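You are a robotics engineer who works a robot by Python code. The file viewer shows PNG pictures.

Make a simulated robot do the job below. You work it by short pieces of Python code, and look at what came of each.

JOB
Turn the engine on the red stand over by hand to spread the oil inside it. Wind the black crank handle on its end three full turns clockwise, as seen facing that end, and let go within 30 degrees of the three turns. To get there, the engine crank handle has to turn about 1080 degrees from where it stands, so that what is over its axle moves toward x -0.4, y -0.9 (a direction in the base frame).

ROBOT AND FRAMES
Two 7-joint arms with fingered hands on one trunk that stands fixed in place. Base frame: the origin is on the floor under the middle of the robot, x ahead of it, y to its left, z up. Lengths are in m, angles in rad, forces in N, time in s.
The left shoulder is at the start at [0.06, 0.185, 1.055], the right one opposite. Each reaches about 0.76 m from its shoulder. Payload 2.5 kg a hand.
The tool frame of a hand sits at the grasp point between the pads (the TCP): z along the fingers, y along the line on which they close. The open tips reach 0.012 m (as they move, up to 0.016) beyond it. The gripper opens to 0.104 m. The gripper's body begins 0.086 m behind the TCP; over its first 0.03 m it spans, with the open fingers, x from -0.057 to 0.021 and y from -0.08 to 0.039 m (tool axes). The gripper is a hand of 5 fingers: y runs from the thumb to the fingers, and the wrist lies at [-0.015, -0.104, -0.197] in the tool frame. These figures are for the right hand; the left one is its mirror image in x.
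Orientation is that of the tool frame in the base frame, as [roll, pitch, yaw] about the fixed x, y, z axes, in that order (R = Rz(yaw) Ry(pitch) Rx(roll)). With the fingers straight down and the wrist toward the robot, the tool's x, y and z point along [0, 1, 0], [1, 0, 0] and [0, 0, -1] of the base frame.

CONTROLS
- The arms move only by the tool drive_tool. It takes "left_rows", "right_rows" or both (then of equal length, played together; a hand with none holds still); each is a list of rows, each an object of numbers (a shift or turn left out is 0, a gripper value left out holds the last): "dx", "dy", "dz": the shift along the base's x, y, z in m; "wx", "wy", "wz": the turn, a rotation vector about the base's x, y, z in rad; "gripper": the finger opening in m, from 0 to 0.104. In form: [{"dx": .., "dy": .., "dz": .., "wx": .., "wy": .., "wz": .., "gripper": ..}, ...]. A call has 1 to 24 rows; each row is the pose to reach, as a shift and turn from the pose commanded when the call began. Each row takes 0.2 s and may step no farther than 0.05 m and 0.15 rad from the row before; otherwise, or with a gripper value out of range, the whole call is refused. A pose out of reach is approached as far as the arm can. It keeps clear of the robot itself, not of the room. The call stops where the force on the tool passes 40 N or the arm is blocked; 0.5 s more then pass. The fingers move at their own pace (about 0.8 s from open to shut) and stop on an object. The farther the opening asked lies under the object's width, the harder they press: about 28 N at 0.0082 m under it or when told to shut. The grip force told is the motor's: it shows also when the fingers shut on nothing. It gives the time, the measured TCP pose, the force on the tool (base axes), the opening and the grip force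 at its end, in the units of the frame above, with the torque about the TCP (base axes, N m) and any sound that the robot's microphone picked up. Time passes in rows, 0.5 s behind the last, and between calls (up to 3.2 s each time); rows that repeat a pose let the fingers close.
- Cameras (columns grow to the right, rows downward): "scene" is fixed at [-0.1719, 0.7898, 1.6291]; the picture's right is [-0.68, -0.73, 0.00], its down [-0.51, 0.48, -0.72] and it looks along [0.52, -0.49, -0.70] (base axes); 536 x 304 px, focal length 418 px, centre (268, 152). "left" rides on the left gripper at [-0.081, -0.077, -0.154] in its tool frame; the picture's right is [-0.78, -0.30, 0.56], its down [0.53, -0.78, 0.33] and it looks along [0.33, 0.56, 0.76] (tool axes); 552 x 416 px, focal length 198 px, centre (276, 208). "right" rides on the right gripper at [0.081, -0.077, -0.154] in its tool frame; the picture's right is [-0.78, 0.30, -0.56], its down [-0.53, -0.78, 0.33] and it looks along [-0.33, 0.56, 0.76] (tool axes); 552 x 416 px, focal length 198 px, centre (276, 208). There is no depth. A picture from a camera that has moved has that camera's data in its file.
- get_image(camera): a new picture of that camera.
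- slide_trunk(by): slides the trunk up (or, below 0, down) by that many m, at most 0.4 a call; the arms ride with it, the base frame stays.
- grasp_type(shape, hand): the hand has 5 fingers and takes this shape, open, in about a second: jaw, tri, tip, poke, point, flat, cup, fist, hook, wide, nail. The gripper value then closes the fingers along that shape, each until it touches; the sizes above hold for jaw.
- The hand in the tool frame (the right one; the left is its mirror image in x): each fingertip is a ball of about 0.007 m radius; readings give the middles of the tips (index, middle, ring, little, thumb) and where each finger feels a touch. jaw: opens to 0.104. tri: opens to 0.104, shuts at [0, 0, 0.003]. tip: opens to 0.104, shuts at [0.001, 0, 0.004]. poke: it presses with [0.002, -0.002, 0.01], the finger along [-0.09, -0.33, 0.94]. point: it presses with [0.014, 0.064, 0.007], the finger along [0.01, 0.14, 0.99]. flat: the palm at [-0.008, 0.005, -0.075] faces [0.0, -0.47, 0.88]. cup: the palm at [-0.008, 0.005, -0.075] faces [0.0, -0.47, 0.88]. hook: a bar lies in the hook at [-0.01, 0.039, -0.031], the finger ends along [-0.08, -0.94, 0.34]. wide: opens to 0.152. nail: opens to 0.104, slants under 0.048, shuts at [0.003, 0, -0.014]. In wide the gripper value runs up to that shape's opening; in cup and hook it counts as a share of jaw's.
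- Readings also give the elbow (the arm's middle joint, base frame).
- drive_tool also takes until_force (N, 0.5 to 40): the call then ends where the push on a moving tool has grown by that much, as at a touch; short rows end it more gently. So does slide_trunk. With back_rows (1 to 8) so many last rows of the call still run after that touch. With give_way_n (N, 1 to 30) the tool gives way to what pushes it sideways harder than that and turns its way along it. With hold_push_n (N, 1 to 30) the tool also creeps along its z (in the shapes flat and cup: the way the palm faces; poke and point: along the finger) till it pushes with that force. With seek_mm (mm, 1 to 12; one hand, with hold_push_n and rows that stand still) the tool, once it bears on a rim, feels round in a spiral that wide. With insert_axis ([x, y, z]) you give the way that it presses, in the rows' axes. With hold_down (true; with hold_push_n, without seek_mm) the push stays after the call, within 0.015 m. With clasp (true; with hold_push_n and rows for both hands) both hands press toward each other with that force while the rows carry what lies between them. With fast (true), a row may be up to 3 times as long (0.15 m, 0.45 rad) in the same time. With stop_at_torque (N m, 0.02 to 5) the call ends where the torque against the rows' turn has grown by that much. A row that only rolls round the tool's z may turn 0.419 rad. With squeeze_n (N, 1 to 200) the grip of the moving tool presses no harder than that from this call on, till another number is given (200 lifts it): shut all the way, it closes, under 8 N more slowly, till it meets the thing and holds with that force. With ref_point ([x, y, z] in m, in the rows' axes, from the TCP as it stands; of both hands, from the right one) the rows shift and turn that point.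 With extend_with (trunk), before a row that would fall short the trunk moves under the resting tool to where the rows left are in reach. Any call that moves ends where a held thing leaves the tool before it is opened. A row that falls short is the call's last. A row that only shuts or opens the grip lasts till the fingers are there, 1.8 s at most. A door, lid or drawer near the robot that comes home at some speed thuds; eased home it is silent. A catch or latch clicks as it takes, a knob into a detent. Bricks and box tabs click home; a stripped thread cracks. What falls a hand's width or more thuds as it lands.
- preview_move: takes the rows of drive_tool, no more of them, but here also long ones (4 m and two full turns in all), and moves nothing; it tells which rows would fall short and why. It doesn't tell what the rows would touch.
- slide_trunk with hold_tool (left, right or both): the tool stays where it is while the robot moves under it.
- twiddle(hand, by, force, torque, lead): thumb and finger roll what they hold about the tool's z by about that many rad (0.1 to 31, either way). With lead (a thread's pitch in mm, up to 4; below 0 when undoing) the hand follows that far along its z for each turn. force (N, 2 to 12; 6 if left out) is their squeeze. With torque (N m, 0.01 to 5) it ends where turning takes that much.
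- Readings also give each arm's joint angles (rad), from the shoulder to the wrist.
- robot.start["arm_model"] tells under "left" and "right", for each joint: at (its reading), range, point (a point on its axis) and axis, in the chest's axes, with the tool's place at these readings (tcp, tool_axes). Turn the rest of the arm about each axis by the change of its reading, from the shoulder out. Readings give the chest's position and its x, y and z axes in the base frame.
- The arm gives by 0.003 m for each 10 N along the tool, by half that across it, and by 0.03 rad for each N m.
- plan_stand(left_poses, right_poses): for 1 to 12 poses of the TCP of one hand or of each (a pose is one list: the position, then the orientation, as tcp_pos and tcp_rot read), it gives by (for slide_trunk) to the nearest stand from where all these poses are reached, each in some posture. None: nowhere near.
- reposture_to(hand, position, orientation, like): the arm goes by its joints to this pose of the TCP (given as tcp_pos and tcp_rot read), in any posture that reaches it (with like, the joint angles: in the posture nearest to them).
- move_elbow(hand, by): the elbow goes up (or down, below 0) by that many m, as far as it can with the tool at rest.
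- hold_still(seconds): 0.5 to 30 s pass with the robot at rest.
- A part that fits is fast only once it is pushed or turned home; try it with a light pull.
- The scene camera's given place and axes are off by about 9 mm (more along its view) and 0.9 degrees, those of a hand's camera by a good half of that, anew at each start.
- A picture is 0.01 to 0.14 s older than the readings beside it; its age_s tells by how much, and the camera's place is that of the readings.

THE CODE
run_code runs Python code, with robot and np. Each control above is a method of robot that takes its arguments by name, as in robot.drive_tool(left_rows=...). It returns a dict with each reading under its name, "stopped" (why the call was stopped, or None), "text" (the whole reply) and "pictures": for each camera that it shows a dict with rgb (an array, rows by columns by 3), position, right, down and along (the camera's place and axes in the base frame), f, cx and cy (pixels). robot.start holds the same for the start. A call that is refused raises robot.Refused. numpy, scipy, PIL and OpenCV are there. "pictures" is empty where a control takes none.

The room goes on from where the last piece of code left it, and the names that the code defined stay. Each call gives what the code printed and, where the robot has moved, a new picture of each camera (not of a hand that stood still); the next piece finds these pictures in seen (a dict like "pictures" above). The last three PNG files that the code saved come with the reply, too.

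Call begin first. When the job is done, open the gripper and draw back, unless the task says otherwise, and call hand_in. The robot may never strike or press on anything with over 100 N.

Request:
begin()

```text
The code runs in /workdir/runs/start0.
clock: 0.0
left_tcp_pos: [0.3088, 0.432, 0.9571]
left_tcp_rot: [3.141, 0.0, 1.57]
left_wrist_force: [-0.2, 0.6, -0.1]
left_wrist_torque: [-0.01, 0.0, 0.01]
left_grip_width: 0.1034
left_grasp_force: 0.0
left_shape: jaw
left_fingertips: [[-0.0058, 0.0581, 0.003], [0.0106, 0.0588, 0.004], [0.0281, 0.0605, 0.0001], [0.0431, 0.0566, -0.0191], [0.0, -0.0591, 0.0019]]
left_joint angles: [-0.393, 1.133, 1.197, 2.021, 1.424, -1.77, 0.04]
left_elbow: [0.0268, 0.4397, 0.9649]
right_tcp_pos: [0.4399, 0.0586, 0.9876]
right_tcp_rot: [-3.141, 0.001, 1.571]
right_wrist_force: [0.3, 0.6, -0.2]
right_wrist_torque: [0.02, -0.01, 0.0]
right_grip_width: 0.1035
right_grasp_force: 0.0
right_shape: jaw
right_fingertips: [[0.0053, 0.0583, 0.0021], [-0.0112, 0.0593, 0.0031], [-0.0278, 0.0593, -0.0001], [-0.0432, 0.0566, -0.0196], [-0.0001, -0.0583, 0.0013]]
right_joint angles: [1.943, 0.182, -1.496, 1.698, -1.834, 1.628, -1.642]
right_elbow: [0.3095, -0.2144, 1.1539]
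trunk travel left (down, up): [-0.45, 0.49]
chest position: [-0.0009, 0.0006, 1.0542]
chest axes: [[1.0, 0.0004, 0.0], [-0.0004, 1.0, 0.0], [0.0, 0.0, 1.0]]
at 0 s; pictures: scene, right, left
```

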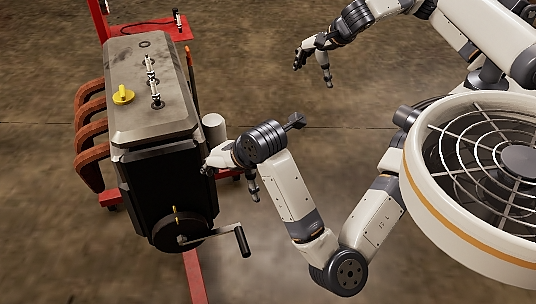

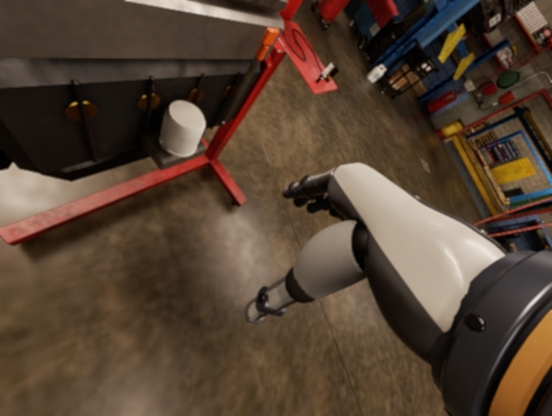

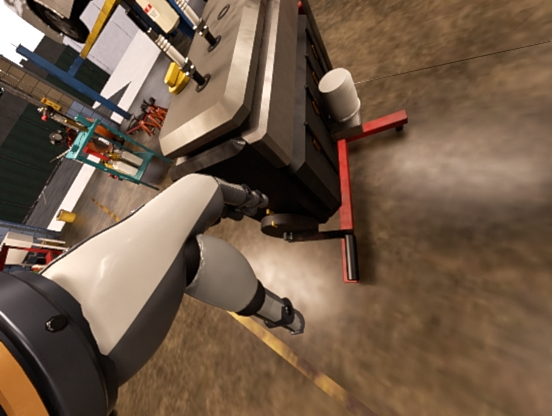

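```python
from PIL import Image
import json
S=robot.start
print(S.keys())
for k,v in S['pictures'].items():
    print(k,{a:b for a,b in v.items() if a!='rgb'})
print(S['arm_model'])
def save(pic,name,scale=3,crop=None):
    im=Image.fromarray(np.asarray(pic['rgb']).astype(np.uint8))
    if crop: im=im.crop(crop)
    im=im.resize((int(im.width*scale),int(im.height*scale)),Image.LANCZOS)
    im.save(name)
P0=S['pictures']
save(P0['scene'],'scene.png',3)
save(P0['left'],'left.png',2.5)
save(P0['scene'],'scene_c.png',8,(130,180,270,280))
```

```text
dict_keys(['stopped', 'text', 'clock', 'left_tcp_pos', 'left_tcp_rot', 'left_wrist_force', 'left_wrist_torque', 'left_grip_width', 'left_grasp_force', 'left_shape', 'left_fingertips', 'left_joint angles', 'left_elbow', 'right_tcp_pos', 'right_tcp_rot', 'right_wrist_force', 'right_wrist_torque', 'right_grip_width', 'right_grasp_force', 'right_shape', 'right_fingertips', 'right_joint angles', 'right_elbow', 'trunk travel left (down, up)', 'chest position', 'chest axes', 'pictures', 'arm_model'])
scene {'position': array([-0.1719,  0.7898,  1.6291]), 'right': array([-0.6836, -0.7299,  0.    ]), 'down': array([-0.5101,  0.4777, -0.7152]), 'along': array([ 0.5221, -0.4889, -0.6989]), 'f': 417.6, 'cx': 268.0, 'cy': 152.0, 'age_s': 0.022}
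right {'position': array([0.3615, 0.1421, 1.1416]), 'right': array([ 0.296 , -0.7757,  0.5573]), 'down': array([-0.7778, -0.5344, -0.3307]), 'along': array([ 0.5544, -0.3356, -0.7615]), 'f': 197.8, 'cx': 276.0, 'cy': 208.0, 'age_s': 0.041}
left {'position': array([0.2324, 0.3492, 1.1129]), 'right': array([-0.2952, -0.7766, -0.5565]), 'down': array([-0.7774,  0.5339, -0.3327]), 'along': array([ 0.5554,  0.3343, -0.7614]), 'f': 197.8, 'cx': 276.0, 'cy': 208.0, 'age_s': 0.023}
{'left': {'at': [-0.39218, 1.13272, 1.19799, 2.02144, 1.42349, -1.76907, 0.03944], 'range': [[-1.15192, 2.96706], [-0.40143, 2.56563], [-2.56563, 2.56563], [0.03491, 2.51327], [-2.86234, 2.86234], [-2.00713, 2.00713], [-3.00197, 3.00197]], 'point': [[0.06, 0.1262, 0.0], [0.06, 0.185, 0.0], [0.0469, 0.2583, -0.0318], [0.0294, 0.4374, -0.093], [0.0874, 0.4539, -0.0324], [0.2048, 0.4471, 0.0997], [0.2379, 0.4471, 0.0557]], 'axis': [[0.0, -1.0, 0.0], [0.9241, 0.0, -0.3823], [0.1622, -0.9055, 0.392], [0.7345, -0.1545, -0.6608], [-0.6638, 0.0387, -0.7469], [-0.0316, -0.9992, -0.0237], [-0.6018, 0.0001, 0.7986]], 'slides': [False, False, False, False, False, False, False], 'tcp': [0.3092, 0.4321, -0.0976], 'tool_axes': [[0.0001, 1.0, 0.0], [1.0, -0.0001, 0.0], [0.0, 0.0, -1.0]]}, 'right': {'at': [1.9429, 0.18221, -1.4954, 1.6989, -1.83452, 1.62857, -1.64183], 'range': [[-1.15192, 2.96706], [-0.40143, 2.56563], [-2.56563, 2.56563], [0.03491, 2.51327], [-2.86234, 2.86234], [-2.00713, 2.00713], [-3.00197, 3.00197]], 'point': [[0.06, -0.1262, 0.0], [0.06, -0.185, 0.0], [0.1342, -0.1997, 0.029], [0.3102, -0.2143, 0.0993], [0.3306, -0.1325, 0.1141], [0.3346, 0.0435, 0.1299], [0.3677, 0.0435, 0.0859]], 'axis': [[0.0, -1.0, 0.0], [0.3636, 0.0, -0.9315], [0.9161, -0.1812, 0.3576], [-0.3753, -0.0741, 0.9239], [0.0227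, 0.9958, 0.0891], [-0.7968, 0.0719, -0.6], [0.6016, -0.0002, -0.7988]], 'slides': [False, False, False, False, False, False, False], 'tcp': [0.439, 0.0585, -0.0674], 'tool_axes': [[0.0008, 1.0, 0.0004], [1.0, -0.0008, -0.0003], [-0.0003, 0.0004, -1.0]]}}
at 0 s; pictures: scene.png, left.png, scene_c.png
```

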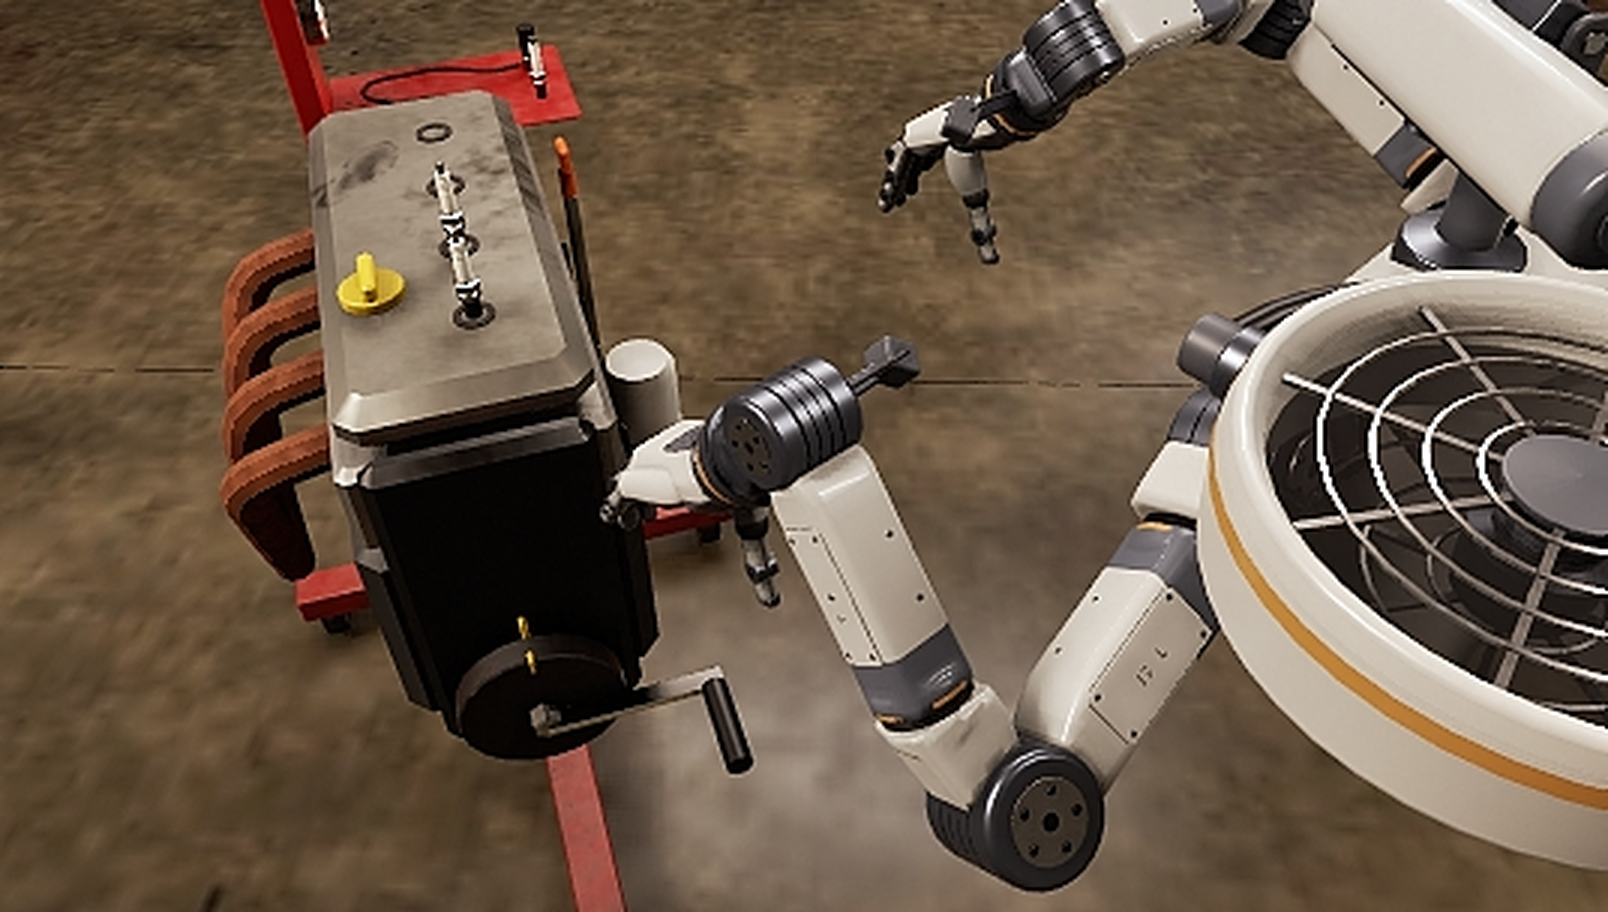

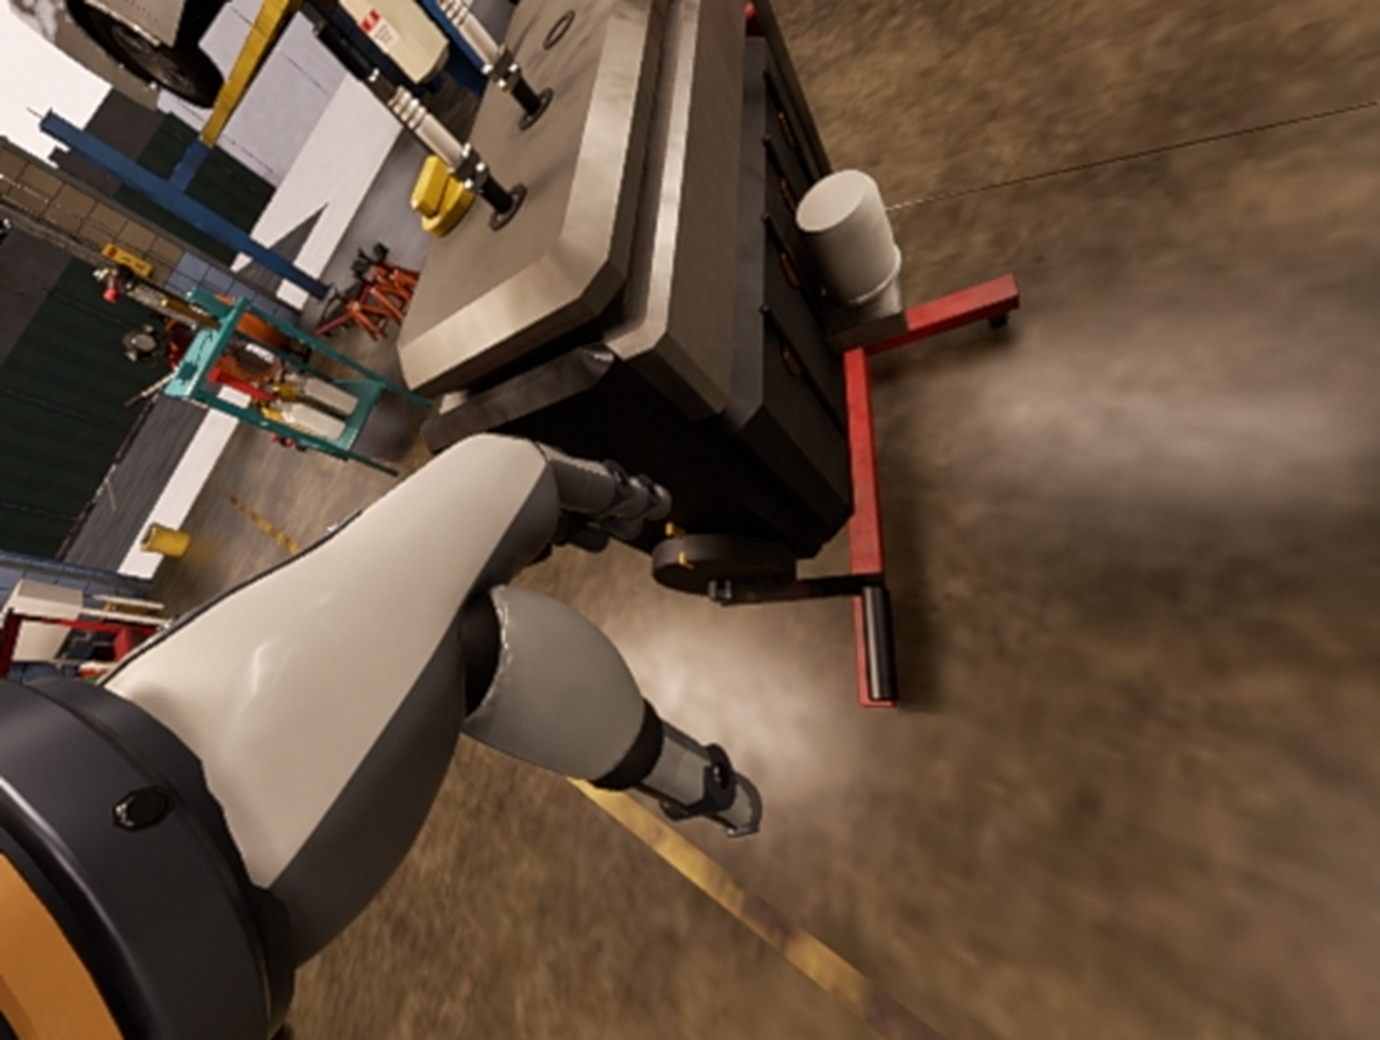

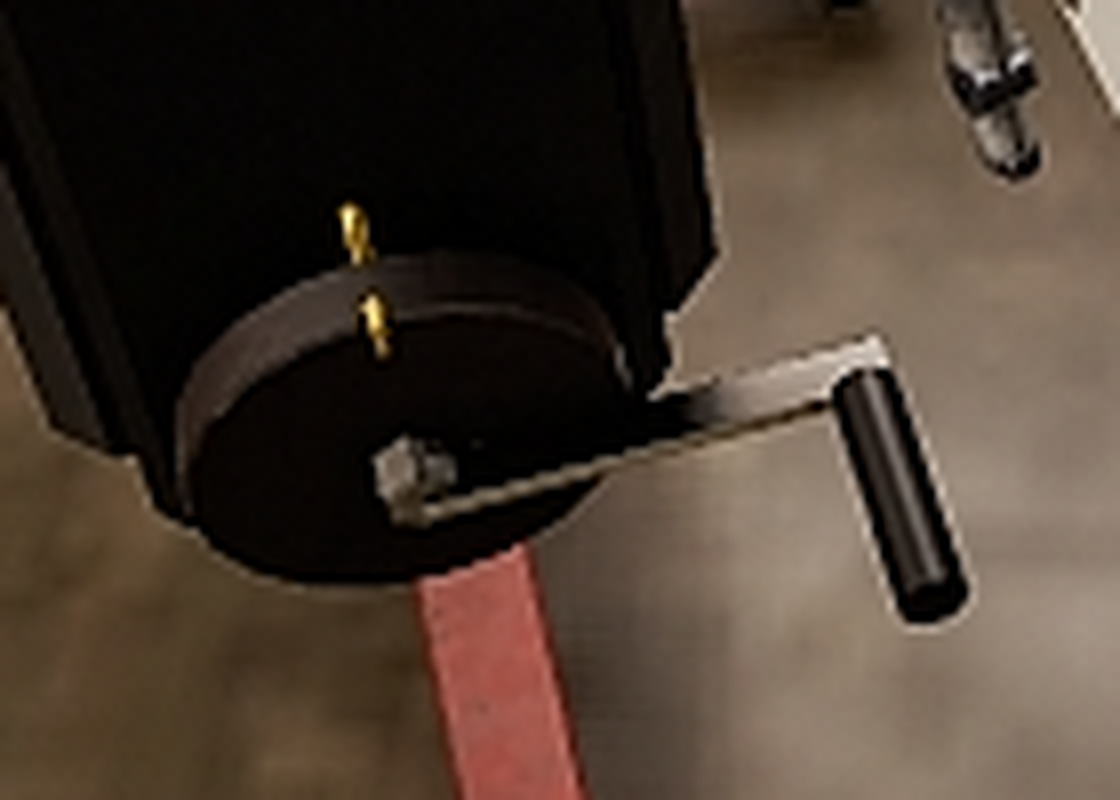

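```python
def ray(pic,u,v):
    d=np.array(pic['along'])+np.array(pic['right'])*(u-pic['cx'])/pic['f']+np.array(pic['down'])*(v-pic['cy'])/pic['f']
    return np.array(pic['position']),d/np.linalg.norm(d)
def tri(rays):
    A=np.zeros((3,3));b=np.zeros(3)
    for o,d in rays:
        M=np.eye(3)-np.outer(d,d);A+=M;b+=M@o
    p=np.linalg.solve(A,b)
    return p,[float(np.linalg.norm(np.cross(p-o,d))) for o,d in rays]
def proj(pic,p):
    q=np.array(p)-pic['position']
    z=q@pic['along']
    return np.array([pic['cx']+pic['f']*(q@pic['right'])/z,pic['cy']+pic['f']*(q@pic['down'])/z])
np.set_printoptions(precision=4,suppress=True)
pts={'tip':((246.5,254.4),(353.6,278.8)),'root':((237.75,228.1),(350,236)),'hub':((180.6,239.8),(287.2,236.8)),
 'mark':((176.7,218.5),(273.5,223.2)),'ptr':((174,207),(268.5,211)),'filter':((213.3,120),(336,80)),'plug':((158,104.7),(203,82.5))}
for k,(a,b) in pts.items():
    print(k,tri([ray(P0['scene'],*a),ray(P0['left'],*b)]))
save(P0['left'],'left_c.png',8,(240,190,380,300))
```

```text
tip (array([0.2926, 0.4326, 0.6929]), [0.0017191990292970967, 0.0017191990292970169])
root (array([0.3683, 0.3975, 0.696 ]), [0.0014954196059971375, 0.0014954196059972088])
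hub (array([0.4419, 0.531 , 0.6965]), [0.0009712658994914261, 0.0009712658994914865])
mark (array([0.455 , 0.5208, 0.7656]), [0.00019814120274382668, 0.00019814120274384598])
ptr (array([0.4749, 0.5118, 0.7868]), [0.0001879534505915494, 0.00018795345059147974])
filter (array([0.664 , 0.2381, 0.7979]), [0.00317625348871862, 0.0031762534887188])
plug (array([0.5936, 0.4368, 1.0059]), [0.000741018103890021, 0.0007410181038900903])
at 0 s; pictures: left_c.png
```

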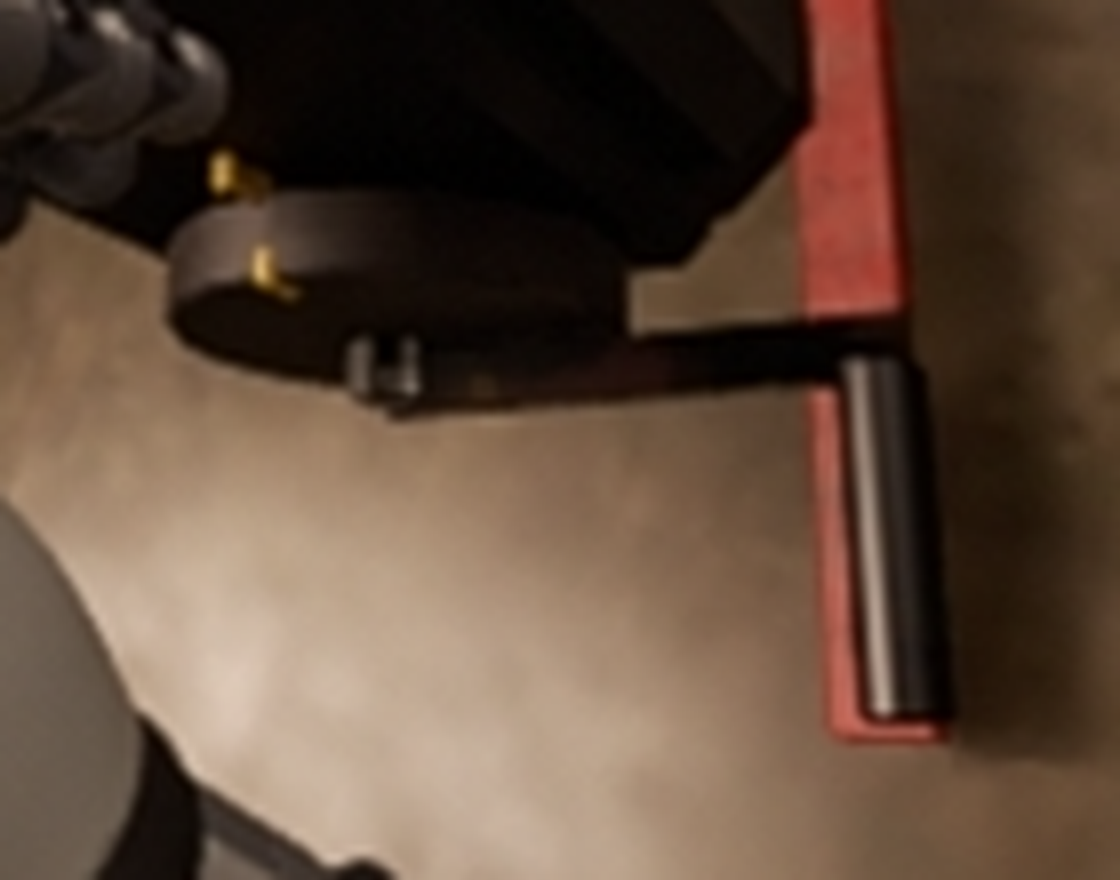

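```python
from scipy.spatial.transform import Rotation as Rot
from scipy.optimize import least_squares
AM=S['arm_model']['left']
def fk(q,chest=np.array([0,0,1.0545]),full=False):
    R=np.eye(3);t=np.zeros(3);pts=[]
    for i in range(7):
        p=np.array(AM['point'][i]);ax=np.array(AM['axis'][i]);ax=ax/np.linalg.norm(ax)
        pts.append(R@p+t+chest)
        Ri=Rot.from_rotvec(ax*(q[i]-AM['at'][i])).as_matrix()
        t=t+R@(p-Ri@p);R=R@Ri
    P=R@np.array(AM['tcp'])+t+chest
    RR=R@np.array(AM['tool_axes']).T
    return (P,RR,np.array(pts)) if full else (P,RR)
print(fk(S['left_joint angles'],full=True))
up=np.array([0,0,1.])
a=np.array([0.907,-0.42,0]);a/=np.linalg.norm(a)
l=np.cross(up,a)
hub=np.array([0.4419,0.531,0.6965])
def Rhand(th):
    z=np.cos(th)*l-np.sin(th)*up
    return np.column_stack([a,np.cross(z,a),z])
def rpy(R): return Rot.from_matrix(R).as_euler('xyz')
def Rof(r): return Rot.from_euler('xyz',r).as_matrix()
hookp=np.array([0.01,0.039,-0.031])
C=hub-0.06*a
def circ(C,r,ph): # ph: clockwise from 3 o'clock
    return C+r*(-l*np.cos(ph)-up*np.sin(ph))
for thd in (-30,-15,0,15,30):
    R=Rhand(np.radians(thd))
    poses=[list(circ(C,0.15,p)-R@hookp)+list(rpy(R)) for p in np.arange(12)*np.pi/6]
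    r=robot.plan_stand(left_poses=poses)
    print(thd,r['text'] if isinstance(r,dict) else r)
```

```text
(array([0.309 , 0.4319, 0.9564]), array([[ 0.0002,  1.    , -0.0027],
       [ 1.    , -0.0002, -0.0009],
       [-0.0009, -0.0027, -1.    ]]), array([[0.06  , 0.1262, 1.0545],
       [0.06  , 0.185 , 1.0545],
       [0.0469, 0.2583, 1.0227],
       [0.0294, 0.4374, 0.9616],
       [0.0875, 0.4539, 1.0221],
       [0.2051, 0.4471, 1.154 ],
       [0.2381, 0.4471, 1.1099]]))
-30 by: None
-15 by: -0.2
0 by: -0.2
15 by: None
30 by: None
at 0 s; pictures: scene
```

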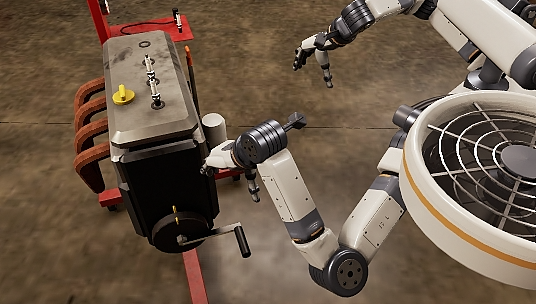

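```python
lo=np.array(AM['range'])[:,0];hi=np.array(AM['range'])[:,1]
def ik(P,R,q0,chest,w=0.01):
    def f(q):
        p,r=fk(q,chest)
        return np.r_[(p-P)*10,Rot.from_matrix(r@R.T).as_rotvec()*2,w*(q-q0)]
    s=least_squares(f,np.clip(q0,lo+1e-3,hi-1e-3),bounds=(lo,hi))
    return s.x,np.linalg.norm(s.fun[:6])
for e in (0.035,0.3,0.6,1.0,2.0,2.3,2.51):
    q=np.array(AM['at']);q[3]=e
    _,_,pts=fk(q,full=True);print(e,np.linalg.norm(pts[5]-pts[1]))
wr=np.array([0.015,-0.104,-0.197])
for thd in (-30,-15,0,15):
  for dz in (-0.1,-0.15,-0.2,-0.25,-0.3):
    R=Rhand(np.radians(thd));sh=np.array([0.06,0.185,1.0545+dz])
    d=[np.linalg.norm(circ(C,0.15,p)-R@hookp+R@wr-sh) for p in np.arange(24)*np.pi/12]
    print(thd,dz,round(min(d),3),round(max(d),3))
```

```text
0.035 0.5305843539431923
0.3 0.5300026166086689
0.6 0.5181423818267347
1.0 0.4843187932474553
2.0 0.3201639818882301
2.3 0.2532170002146166
2.51 0.2028981255008878
-30 -0.1 0.239 0.509
-30 -0.15 0.216 0.481
-30 -0.2 0.2 0.458
-30 -0.25 0.188 0.443
-30 -0.3 0.183 0.435
-15 -0.1 0.225 0.494
-15 -0.15 0.211 0.472
-15 -0.2 0.199 0.458
-15 -0.25 0.194 0.452
-15 -0.3 0.197 0.453
0 -0.1 0.232 0.501
0 -0.15 0.221 0.487
0 -0.2 0.216 0.481
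0 -0.25 0.218 0.482
0 -0.3 0.224 0.492
15 -0.1 0.256 0.53
15 -0.15 0.25 0.523
15 -0.2 0.25 0.523
15 -0.25 0.255 0.529
15 -0.3 0.266 0.542
at 0 s; pictures: none, as the robot has not moved
```

```python
def Rh(th,yaw=0.0):
    # yaw>0: wrist farther from the engine (hand turned about the axis across hand line and axle)
    R=Rhand(th)
    h=R@(hookp-wr);h=h-a*(h@a);h/=np.linalg.norm(h)
    return Rot.from_rotvec(np.cross(h,a)*yaw).as_matrix()@R
def swivel_solutions(P,R,chest,n=40):
    out=[]
    rng=np.random.default_rng(0)
    for i in range(n):
        q0=lo+(hi-lo)*rng.random(7)
        q,e=ik(P,R,q0,chest,w=0.001)
        if e<5e-3: out.append(q)
    return out
chest=np.array([0,0,1.0545-0.18])
for ph,thd in ((0,25),(90,10),(180,-5),(270,10)):
    R=Rh(np.radians(thd),np.radians(10));P=circ(C,0.15,np.radians(ph))-R@hookp
    print('ph',ph,'wrist dist',np.linalg.norm(P+R@wr-chest-np.array([0.06,0.185,0])))
    sol=swivel_solutions(P,R,chest,25)
    for q in sorted(sol,key=lambda q:q[0]):
        e=fk(q,chest,True)[2][3]-hub
        print(np.round(q,2),'elbow a,l,z',np.round([e@a,e@l,e[2]],2),'margin',round(min((q-lo).min(),(hi-q).min()),2))
```

```text
ph 0 wrist dist 0.25978155334340325
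[-1.09  1.32  1.25  2.27  1.09 -1.58 -1.61] elbow a,l,z [-0.35 -0.25  0.15] margin 0.06
[-0.82  1.29  1.03  2.27 -2.09  1.65  1.49] elbow a,l,z [-0.34 -0.25  0.13] margin 0.24
[-0.79  1.28  1.    2.27 -2.09  1.66  1.48] elbow a,l,z [-0.34 -0.25  0.13] margin 0.24
[-0.51  1.21  0.79  2.27 -2.15  1.76  1.42] elbow a,l,z [-0.33 -0.25  0.1 ] margin 0.24
[-0.34  1.14  0.69  2.27  0.94 -1.84 -1.78] elbow a,l,z [-0.32 -0.25  0.08] margin 0.17
[-0.08  0.97  0.57  2.27 -2.35  2.01  1.21] elbow a,l,z [-0.29 -0.27  0.03] margin 0.0
[-0.08  0.97  0.57  2.27  0.79 -2.01 -1.93] elbow a,l,z [-0.29 -0.27  0.03] margin 0.0
[ 0.2   2.26 -0.55  2.27  1.33 -0.81 -1.31] elbow a,l,z [-0.31 -0.29  0.34] margin 0.24
[ 1.02 -0.21  1.02  2.27  2.25  1.9  -0.5 ] elbow a,l,z [ 0.03 -0.41  0.05] margin 0.11
[ 1.08 -0.25  1.07  2.27 -0.93 -1.84  2.59] elbow a,l,z [ 0.04 -0.42  0.06] margin 0.15
[ 1.21 -0.31  1.18  2.27  2.13  1.72 -0.63] elbow a,l,z [ 0.05 -0.43  0.09] margin 0.09
[ 1.71 -0.4   1.6   2.27 -1.21 -1.28  2.29] elbow a,l,z [ 0.07 -0.45  0.21] margin 0.01
[ 1.93  1.81 -1.79  2.27 -2.04  1.55  1.54] elbow a,l,z [-0.35 -0.25  0.16] margin 0.24
[ 2.03 -0.34  1.88  2.27 -1.29 -0.98  2.18] elbow a,l,z [ 0.04 -0.44  0.29] margin 0.06
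[ 2.06 -0.34  1.9   2.27  1.84  0.95 -0.97] elbow a,l,z [ 0.04 -0.44  0.3 ] margin 0.07
[ 2.78  0.19  2.44  2.27  2.27  0.06 -1.84] elbow a,l,z [-0.13 -0.37  0.42] margin 0.12
[ 2.8   0.21  2.45  2.27  2.63  0.04 -2.22] elbow a,l,z [-0.14 -0.37  0.42] margin 0.11
ph 90 wrist dist 0.3887953367392938
[-1.01  1.64  0.36  1.65 -2.62  0.76  1.94] elbow a,l,z [-0.28 -0.22  0.18] margin 0.14
[-0.35  1.22  0.09  1.65  0.46 -0.97 -1.69] elbow a,l,z [-0.32 -0.25  0.09] margin 0.81
[-0.35  1.22  0.09  1.65  0.46 -0.97 -1.7 ] elbow a,l,z [-0.32 -0.25  0.08] margin 0.81
[-0.33  1.43 -0.12  1.65 -2.63  0.86  1.69] elbow a,l,z [-0.31 -0.23  0.13] margin 0.23
[-0.15  0.76  0.38  1.65 -2.86  1.15  0.92] elbow a,l,z [-0.29 -0.31 -0.01] margin 0.0
[-0.15  0.76  0.38  1.65 -2.86  1.15  0.92] elbow a,l,z [-0.29 -0.31 -0.01] margin 0.0
[ 0.62  1.54 -1.2   1.65  0.52 -0.8  -1.29] elbow a,l,z [-0.29 -0.22  0.16] margin 0.86
[ 0.65 -0.01  1.23  1.65  2.85  1.14 -0.29] elbow a,l,z [-0.05 -0.39 -0.03] margin 0.02
[ 0.73  1.54 -1.31  1.65  0.52 -0.8  -1.29] elbow a,l,z [-0.29 -0.22  0.16] margin 0.86
[ 0.76 -0.05  1.34  1.65 -0.35 -1.1   2.73] elbow a,l,z [-0.03 -0.39 -0.02] margin 0.27
[ 1.36  0.    1.96  1.65 -0.52 -0.83  2.04] elbow a,l,z [ 0.03 -0.35  0.11] margin 0.4
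[ 1.76  0.28  2.38  1.65  2.71  0.58 -1.8 ] elbow a,l,z [-0.01 -0.29  0.21] margin 0.15
[ 1.81  0.33  2.43  1.65 -0.4  -0.56  1.22] elbow a,l,z [-0.02 -0.28  0.22] margin 0.14
[ 1.87  0.4   2.49  1.65  2.81  0.52 -2.09] elbow a,l,z [-0.03 -0.27  0.24] margin 0.05
[ 1.93  1.52 -2.56  1.65 -2.62  0.77  1.91] elbow a,l,z [-0.29 -0.22  0.17] margin 0.01
ph 180 wrist dist 0.46429600969865525
[-0.93  2.41 -0.57  1.17 -0.1  -0.16  0.33] elbow a,l,z [-0.13 -0.23  0.28] margin 0.15
[-0.76  1.82  0.28  1.17  0.82 -0.55 -1.62] elbow a,l,z [-0.25 -0.21  0.22] margin 0.39
[-0.76  1.82  0.27  1.17 -2.32  0.55  1.52] elbow a,l,z [-0.25 -0.21  0.22] margin 0.39
[-0.73  1.85  0.2   1.17 -2.31  0.52  1.56] elbow a,l,z [-0.25 -0.21  0.22] margin 0.42
[ 0.42  0.96  0.3   1.17 -2.86  0.99  0.57] elbow a,l,z [-0.22 -0.24  0.05] margin 0.0
[ 0.42  0.96  0.3   1.17 -2.86  0.99  0.57] elbow a,l,z [-0.22 -0.24  0.05] margin 0.0
[ 0.66  0.65  0.68  1.17 -0.04 -1.03 -3.  ] elbow a,l,z [-0.15 -0.26  0.02] margin 0.0
[ 0.66  0.65  0.68  1.17 -0.04 -1.03 -3.  ] elbow a,l,z [-0.15 -0.26  0.02] margin 0.0
[ 0.89  0.47  0.98  1.17  2.86  0.99 -0.18] elbow a,l,z [-0.09 -0.27  0.04] margin 0.0
[ 0.93  1.45 -1.03  1.17  0.69 -0.73 -1.95] elbow a,l,z [-0.27 -0.21  0.16] margin 1.05
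[ 1.    0.41  1.11  1.17 -0.38 -0.95  2.83] elbow a,l,z [-0.07 -0.28  0.06] margin 0.18
[ 1.04  0.39  1.15  1.17  2.73  0.94 -0.36] elbow a,l,z [-0.06 -0.28  0.06] margin 0.13
[ 1.55  0.33  1.75  1.17 -0.76 -0.65  2.19] elbow a,l,z [-0.02 -0.27  0.17] margin 0.73
[ 2.01  0.54  2.3   1.17 -0.79 -0.29  1.42] elbow a,l,z [-0.08 -0.25  0.26] margin 0.27
[ 2.04  0.57  2.34  1.17  2.39  0.26 -1.83] elbow a,l,z [-0.08 -0.25  0.27] margin 0.22
[ 2.08  0.6   2.39  1.17  2.46  0.23 -1.96] elbow a,l,z [-0.09 -0.24  0.27] margin 0.18
[ 2.21  1.4  -2.56  1.17 -2.36  0.61  1.41] elbow a,l,z [-0.26 -0.21  0.2 ] margin 0.0
ph 270 wrist dist 0.3808025819859473
[-0.89  1.56  1.42  1.7   1.   -1.62 -2.12] elbow a,l,z [-0.3  -0.22  0.19] margin 0.26
[-0.67  1.56  1.2   1.7  -2.14  1.62  1.02] elbow a,l,z [-0.3  -0.22  0.19] margin 0.39
[-0.45  1.56  0.98  1.7  -2.14  1.62  1.02] elbow a,l,z [-0.3  -0.22  0.18] margin 0.38
[-0.01  1.55  0.56  1.7  -2.15  1.63  1.01] elbow a,l,z [-0.3  -0.22  0.18] margin 0.38
[ 0.01  1.55  0.54  1.7   0.99 -1.63 -2.13] elbow a,l,z [-0.3  -0.22  0.18] margin 0.38
[ 0.33  2.04 -0.25  1.7   1.4  -1.16 -1.94] elbow a,l,z [-0.32 -0.26  0.3 ] margin 0.52
[ 0.61  1.3   0.17  1.7   0.74 -1.83 -2.3 ] elbow a,l,z [-0.26 -0.21  0.13] margin 0.18
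[ 0.67  1.21  0.2   1.7  -2.5   1.89  0.77] elbow a,l,z [-0.24 -0.21  0.12] margin 0.12
[ 1.35  0.23  0.83  1.7  -0.82 -1.78  2.75] elbow a,l,z [-0.   -0.3   0.14] margin 0.23
[ 1.43  0.16  0.91  1.7   2.23  1.7  -0.46] elbow a,l,z [ 0.01 -0.31  0.15] margin 0.31
[ 1.44  0.16  0.92  1.7   2.22  1.69 -0.47] elbow a,l,z [ 0.01 -0.31  0.16] margin 0.32
[ 1.8  -0.03  1.27  1.69 -1.27 -1.31  2.49] elbow a,l,z [ 0.03 -0.35  0.25] margin 0.37
[ 1.87 -0.05  1.34  1.69 -1.33 -1.24  2.47] elbow a,l,z [ 0.03 -0.36  0.26] margin 0.35
[ 1.98 -0.07  1.45  1.7   1.72  1.13 -0.7 ] elbow a,l,z [ 0.02 -0.37  0.29] margin 0.33
[ 2.16  1.58 -1.63  1.7  -2.14  1.62  1.02] elbow a,l,z [-0.3  -0.22  0.19] margin 0.39
[ 2.45  1.58 -1.92  1.7  -2.14  1.62  1.02] elbow a,l,z [-0.3  -0.22  0.19] margin 0.39
at 0 s; pictures: none, as the robot has not moved
```

```python
last=dict(S)
def upd(r):
    global last
    last=r
    return r
def pose(r=None,h='left'):
    r=r or last
    return np.array(r[h+'_tcp_pos']),Rof(r[h+'_tcp_rot'])
def mkrow(P0_,R0_,P,R,g=None):
    d=P-P0_;w=Rot.from_matrix(R@R0_.T).as_rotvec()
    row=dict(dx=float(d[0]),dy=float(d[1]),dz=float(d[2]),wx=float(w[0]),wy=float(w[1]),wz=float(w[2]))
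    if g is not None: row['gripper']=float(g)
    return row
def line_rows(Pa,Ra,Pb,Rb,step=0.025,rstep=0.11,g=None):
    w=Rot.from_matrix(Rb@Ra.T).as_rotvec()
    n=int(max(1,np.ceil(np.linalg.norm(Pb-Pa)/step),np.ceil(np.linalg.norm(w)/rstep)))
    return [mkrow(Pa,Ra,Pa+(Pb-Pa)*k/n,Rot.from_rotvec(w*k/n).as_matrix()@Ra,g) for k in range(1,n+1)]
def eng(p): 
    e=np.array(p)-hub;return np.array([e@a,e@l,e[2]])
def base(aa,ll,zz): return hub+aa*a+ll*l+zz*up
def show(r):
    print('stopped:',r['stopped'],'| t',r['clock'],'| pos',r['left_tcp_pos'],'rot',r['left_tcp_rot'],'F',r['left_wrist_force'],'T',r['left_wrist_torque'],'w',r['left_grip_width'],'gf',r['left_grasp_force'])
    print('   q',r['left_joint angles'],'elbow',r['left_elbow'],'chest',r['chest position'])
Pa,Ra=pose()
Rb=Rh(np.radians(25),np.radians(10));Pb=base(-0.17,-0.06,0.25)
rows=line_rows(Pa,Ra,Pb,Rb);print(len(rows),Pb)
print(robot.preview_move(left_rows=rows)['text'])
```

```text
20 [0.2624 0.548  0.9465]
every row is in reach
left fingertips at the last pose, as now bent (base frame): [[0.255, 0.528, 0.893], [0.27, 0.52, 0.894], [0.282, 0.509, 0.897], [0.286, 0.488, 0.91], [0.268, 0.575, 0.999]]
at 0 s; pictures: scene
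```

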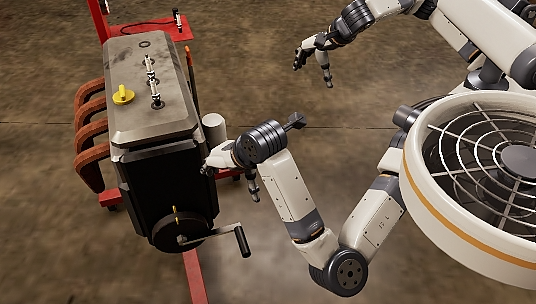

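```python
r=upd(robot.drive_tool(left_rows=rows));show(r)
PV=[P0['left'],r['pictures']['left']]
save(r['pictures']['left'],'l1.png',2.5)
r=upd(robot.grasp_type(shape='hook',hand='left'));print(r['text'])
sc=robot.get_image(camera='scene')['pictures']['scene'];save(sc,'s.png',3)
lf=robot.get_image(camera='left')['pictures']['left'];save(lf,'l2.png',2.5)
```

```text
stopped: None | t 4.5 | pos [0.2626, 0.5494, 0.9469] rot [-1.999, -0.157, -0.502] F [0.8, -0.2, -0.2] T [0.0, 0.03, 0.0] w 0.1034 gf 0.1
   q [-0.805, 1.04, 1.422, 2.143, 1.138, -1.827, -2.152] elbow [-0.0234, 0.4283, 0.9704] chest [-0.0009, 0.0006, 1.054]
Traceback (most recent call last):
  File "code7", line 3, in <module>
    PV=[P0['left'],r['pictures']['left']]
                   ~~~~~~~~~~~~~^^^^^^^^
KeyError: 'left'
at 4 s; pictures: scene, left
```

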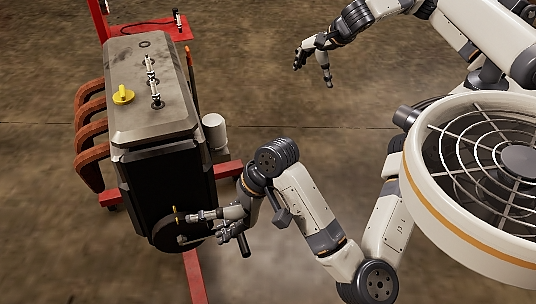

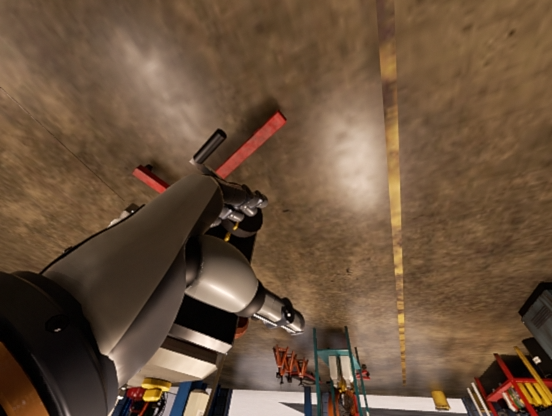

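```python
def pic(c): return robot.get_image(camera=c)['pictures'][c]
PV=[P0['left'],seen['left']]
r=upd(robot.grasp_type(shape='hook',hand='left'));print(r['text'])
s1=pic('scene');l1=pic('left')
r=upd(robot.drive_tool(left_rows=[dict(gripper=0.0)]));print(r['text'])
s2=pic('scene');l2=pic('left')
def montage(items,name):
    ims=[]
    for p,crop,sc in items:
        im=Image.fromarray(np.asarray(p['rgb']).astype(np.uint8))
        if crop: im=im.crop(crop)
        ims.append(im.resize((int(im.width*sc),int(im.height*sc)),Image.LANCZOS))
    W=sum(i.width for i in ims);H=max(i.height for i in ims)
    M=Image.new('RGB',(W,H));x=0
    for i in ims: M.paste(i,(x,0));x+=i.width
    M.save(name)
montage([(s1,(170,130,320,280),5),(s2,(170,130,320,280),5)],'s.png')
montage([(l1,(130,110,340,360),3.5),(l2,(130,110,340,360),3.5)],'l.png')
```

```text
clock: 6.1
left_tcp_pos: [0.2628, 0.549, 0.9468]
left_tcp_rot: [-2.002, -0.156, -0.506]
left_wrist_force: [0.2, 0.5, 0.2]
left_wrist_torque: [0.0, -0.03, -0.01]
left_grip_width: 0.0404
left_grasp_force: 0.1
left_shape: hook
left_fingertips: [[-0.0082, 0.0326, -0.0165], [0.011, 0.04, -0.0088], [0.0284, 0.035, -0.0137], [0.0466, 0.0246, -0.0268], [-0.0481, 0.049, -0.0423]]
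left_joint angles: [-0.806, 1.044, 1.422, 2.143, 1.14, -1.829, -2.15]
left_elbow: [-0.0234, 0.4283, 0.9704]
right_tcp_pos: [0.4399, 0.0586, 0.9876]
right_tcp_rot: [-3.141, 0.001, 1.571]
right_wrist_force: [0.4, 0.1, 0.0]
right_wrist_torque: [0.02, 0.0, 0.01]
right_grip_width: 0.1035
right_grasp_force: 0.1
right_shape: jaw
right_fingertips: [[0.0053, 0.0583, 0.0021], [-0.0112, 0.0593, 0.0031], [-0.0278, 0.0593, -0.0001], [-0.0432, 0.0566, -0.0196], [-0.0001, -0.0583, 0.0013]]
right_joint angles: [1.943, 0.182, -1.496, 1.698, -1.834, 1.628, -1.642]
right_elbow: [0.3095, -0.2144, 1.1539]
trunk travel left (down, up): [-0.45, 0.49]
chest position: [-0.0009, 0.0006, 1.054]
chest axes: [[1.0, 0.0, 0.0], [0.0, 1.0, 0.0], [0.0, 0.0, 1.0]]
clock: 8.0
left_tcp_pos: [0.2628, 0.549, 0.9468]
left_tcp_rot: [-2.002, -0.156, -0.506]
left_wrist_force: [0.8, 0.0, -0.3]
left_mean force: [-0.18, 0.11, 0.28]
left_wrist_torque: [0.0, 0.01, 0.05]
left_grip_width: 0.003
left_grasp_force: 28.2
left_shape: hook
left_fingertips: [[-0.0081, 0.0025, -0.0513], [0.01, 0.0017, -0.0489], [0.0273, -0.0011, -0.0531], [0.0438, -0.002, -0.0597], [-0.0467, 0.0497, -0.0416]]
left_joint angles: [-0.806, 1.042, 1.422, 2.143, 1.14, -1.829, -2.15]
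left_elbow: [-0.0234, 0.4283, 0.9704]
right_tcp_pos: [0.4399, 0.0586, 0.9876]
right_tcp_rot: [-3.141, 0.001, 1.571]
right_wrist_force: [-0.2, 0.2, -0.4]
right_mean force: [-0.03, 0.12, -0.1]
right_wrist_torque: [-0.02, 0.02, 0.0]
right_grip_width: 0.1035
right_grasp_force: 0.0
right_shape: jaw
right_fingertips: [[0.0053, 0.0583, 0.0021], [-0.0112, 0.0593, 0.0031], [-0.0278, 0.0593, -0.0001], [-0.0432, 0.0566, -0.0196], [-0.0001, -0.0583, 0.0013]]
right_joint angles: [1.943, 0.182, -1.496, 1.698, -1.834, 1.628, -1.642]
right_elbow: [0.3095, -0.2144, 1.1539]
left joints allow a turn about the tool's z of: [0.698, -2.793]
trunk travel left (down, up): [-0.45, 0.49]
chest position: [-0.0009, 0.0006, 1.054]
chest axes: [[1.0, 0.0, 0.0], [0.0, 1.0, 0.0], [0.0, 0.0, 1.0]]
at 8 s; pictures: scene, left, s.png, l.png
```

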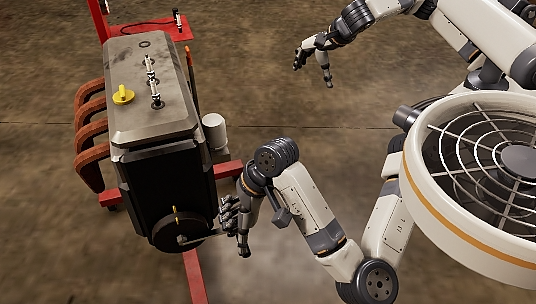

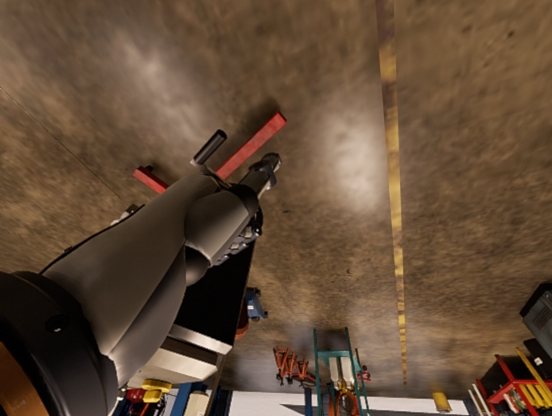

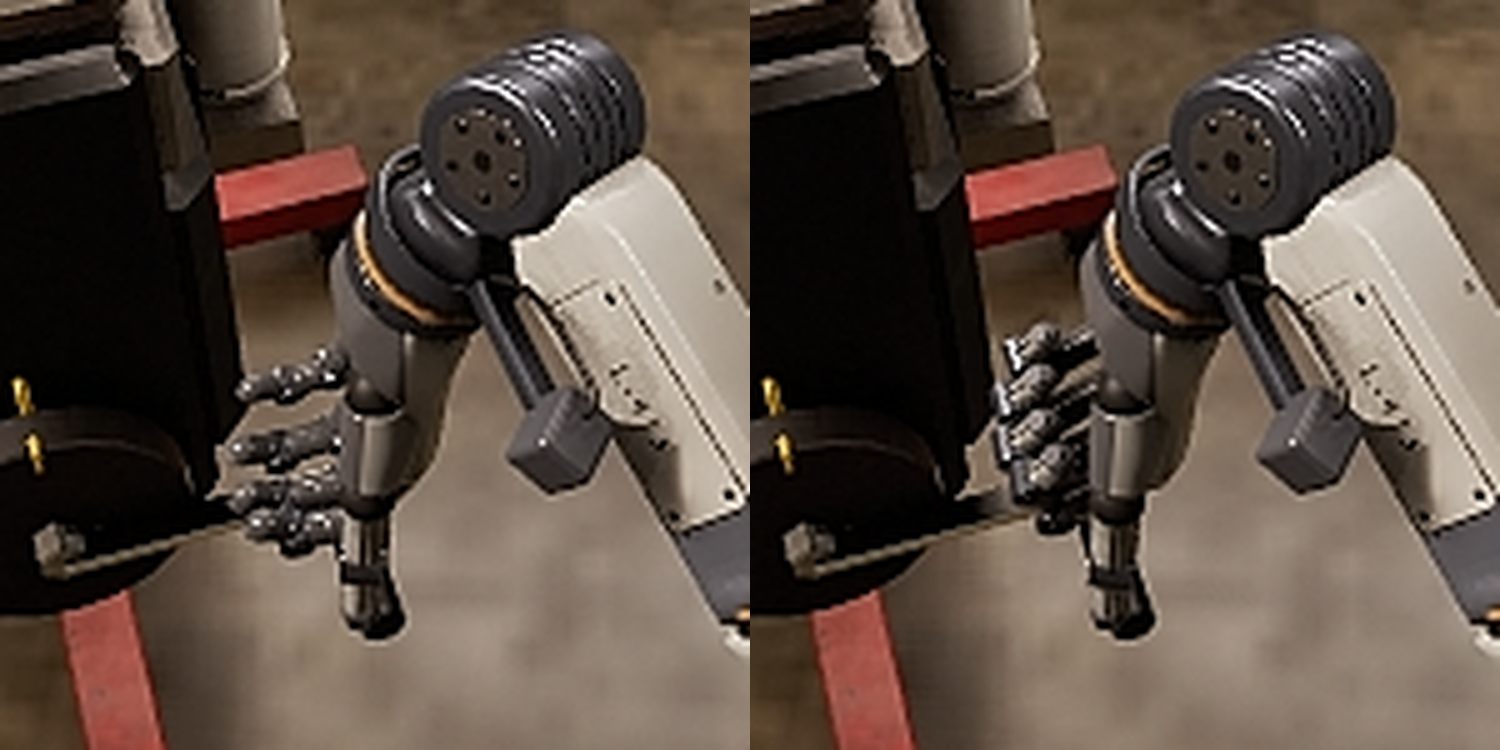

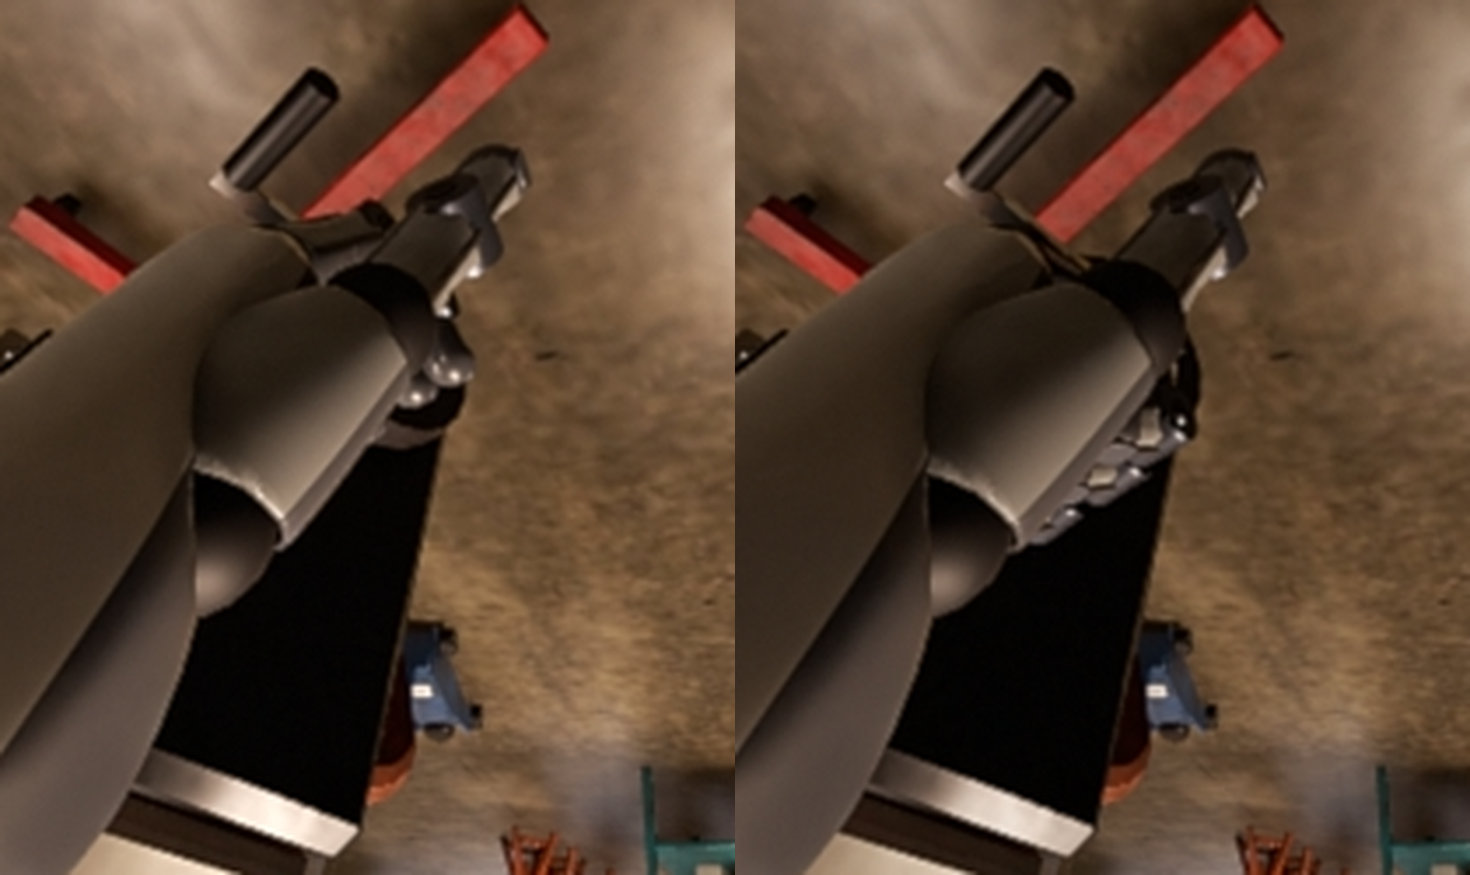

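```python
def goto(Pb,Rb,g=None,step=0.025,rstep=0.11,prev=True,**kw):
    Pa,Ra=pose()
    rows=line_rows(Pa,Ra,np.array(Pb),Rb,step,rstep,g)
    if prev:
        t=robot.preview_move(left_rows=rows)['text']
        if not t.startswith('every row is in reach'):
            print('PREVIEW:',t);return None
    r=upd(robot.drive_tool(left_rows=rows,**kw));show(r);return r
PV=[P0['left'],l2]
r=upd(robot.drive_tool(left_rows=[dict(gripper=0.104)]));print(r['left_fingertips'])
goto(base(-0.21,-0.05,0.23),Rh(np.radians(12),np.radians(5)))
r=upd(robot.slide_trunk(by=-0.14));show(r)
p=pic('left');PV.append(p);save(p,'l.png',2.5)
```

```text
[[-0.0083, 0.032, -0.0169], [0.0101, 0.0361, -0.0114], [0.0273, 0.0301, -0.0154], [0.0458, 0.0208, -0.0299], [-0.0492, 0.0474, -0.0418]]
stopped: None | t 10.3 | pos [0.2296, 0.5731, 0.9273] rot [-1.777, -0.073, -0.484] F [-0.9, -0.1, 0.5] T [0.01, 0.01, -0.05] w 0.0395 gf 0.0
   q [-0.853, 0.798, 1.346, 2.299, 0.82, -1.642, -2.251] elbow [-0.0699, 0.3918, 0.9385] chest [-0.0009, 0.0006, 1.0546]
stopped: None | t 12.6 | pos [0.2303, 0.5736, 0.7863] rot [-1.78, -0.075, -0.487] F [-0.6, 0.7, -0.2] T [-0.02, 0.02, -0.02] w 0.0395 gf 0.0
   q [-0.85, 0.796, 1.342, 2.299, 0.819, -1.642, -2.253] elbow [-0.0684, 0.39, 0.7958] chest [0.0013, 0.0009, 0.9162]
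at 13 s; pictures: scene, right, left, l.png
```

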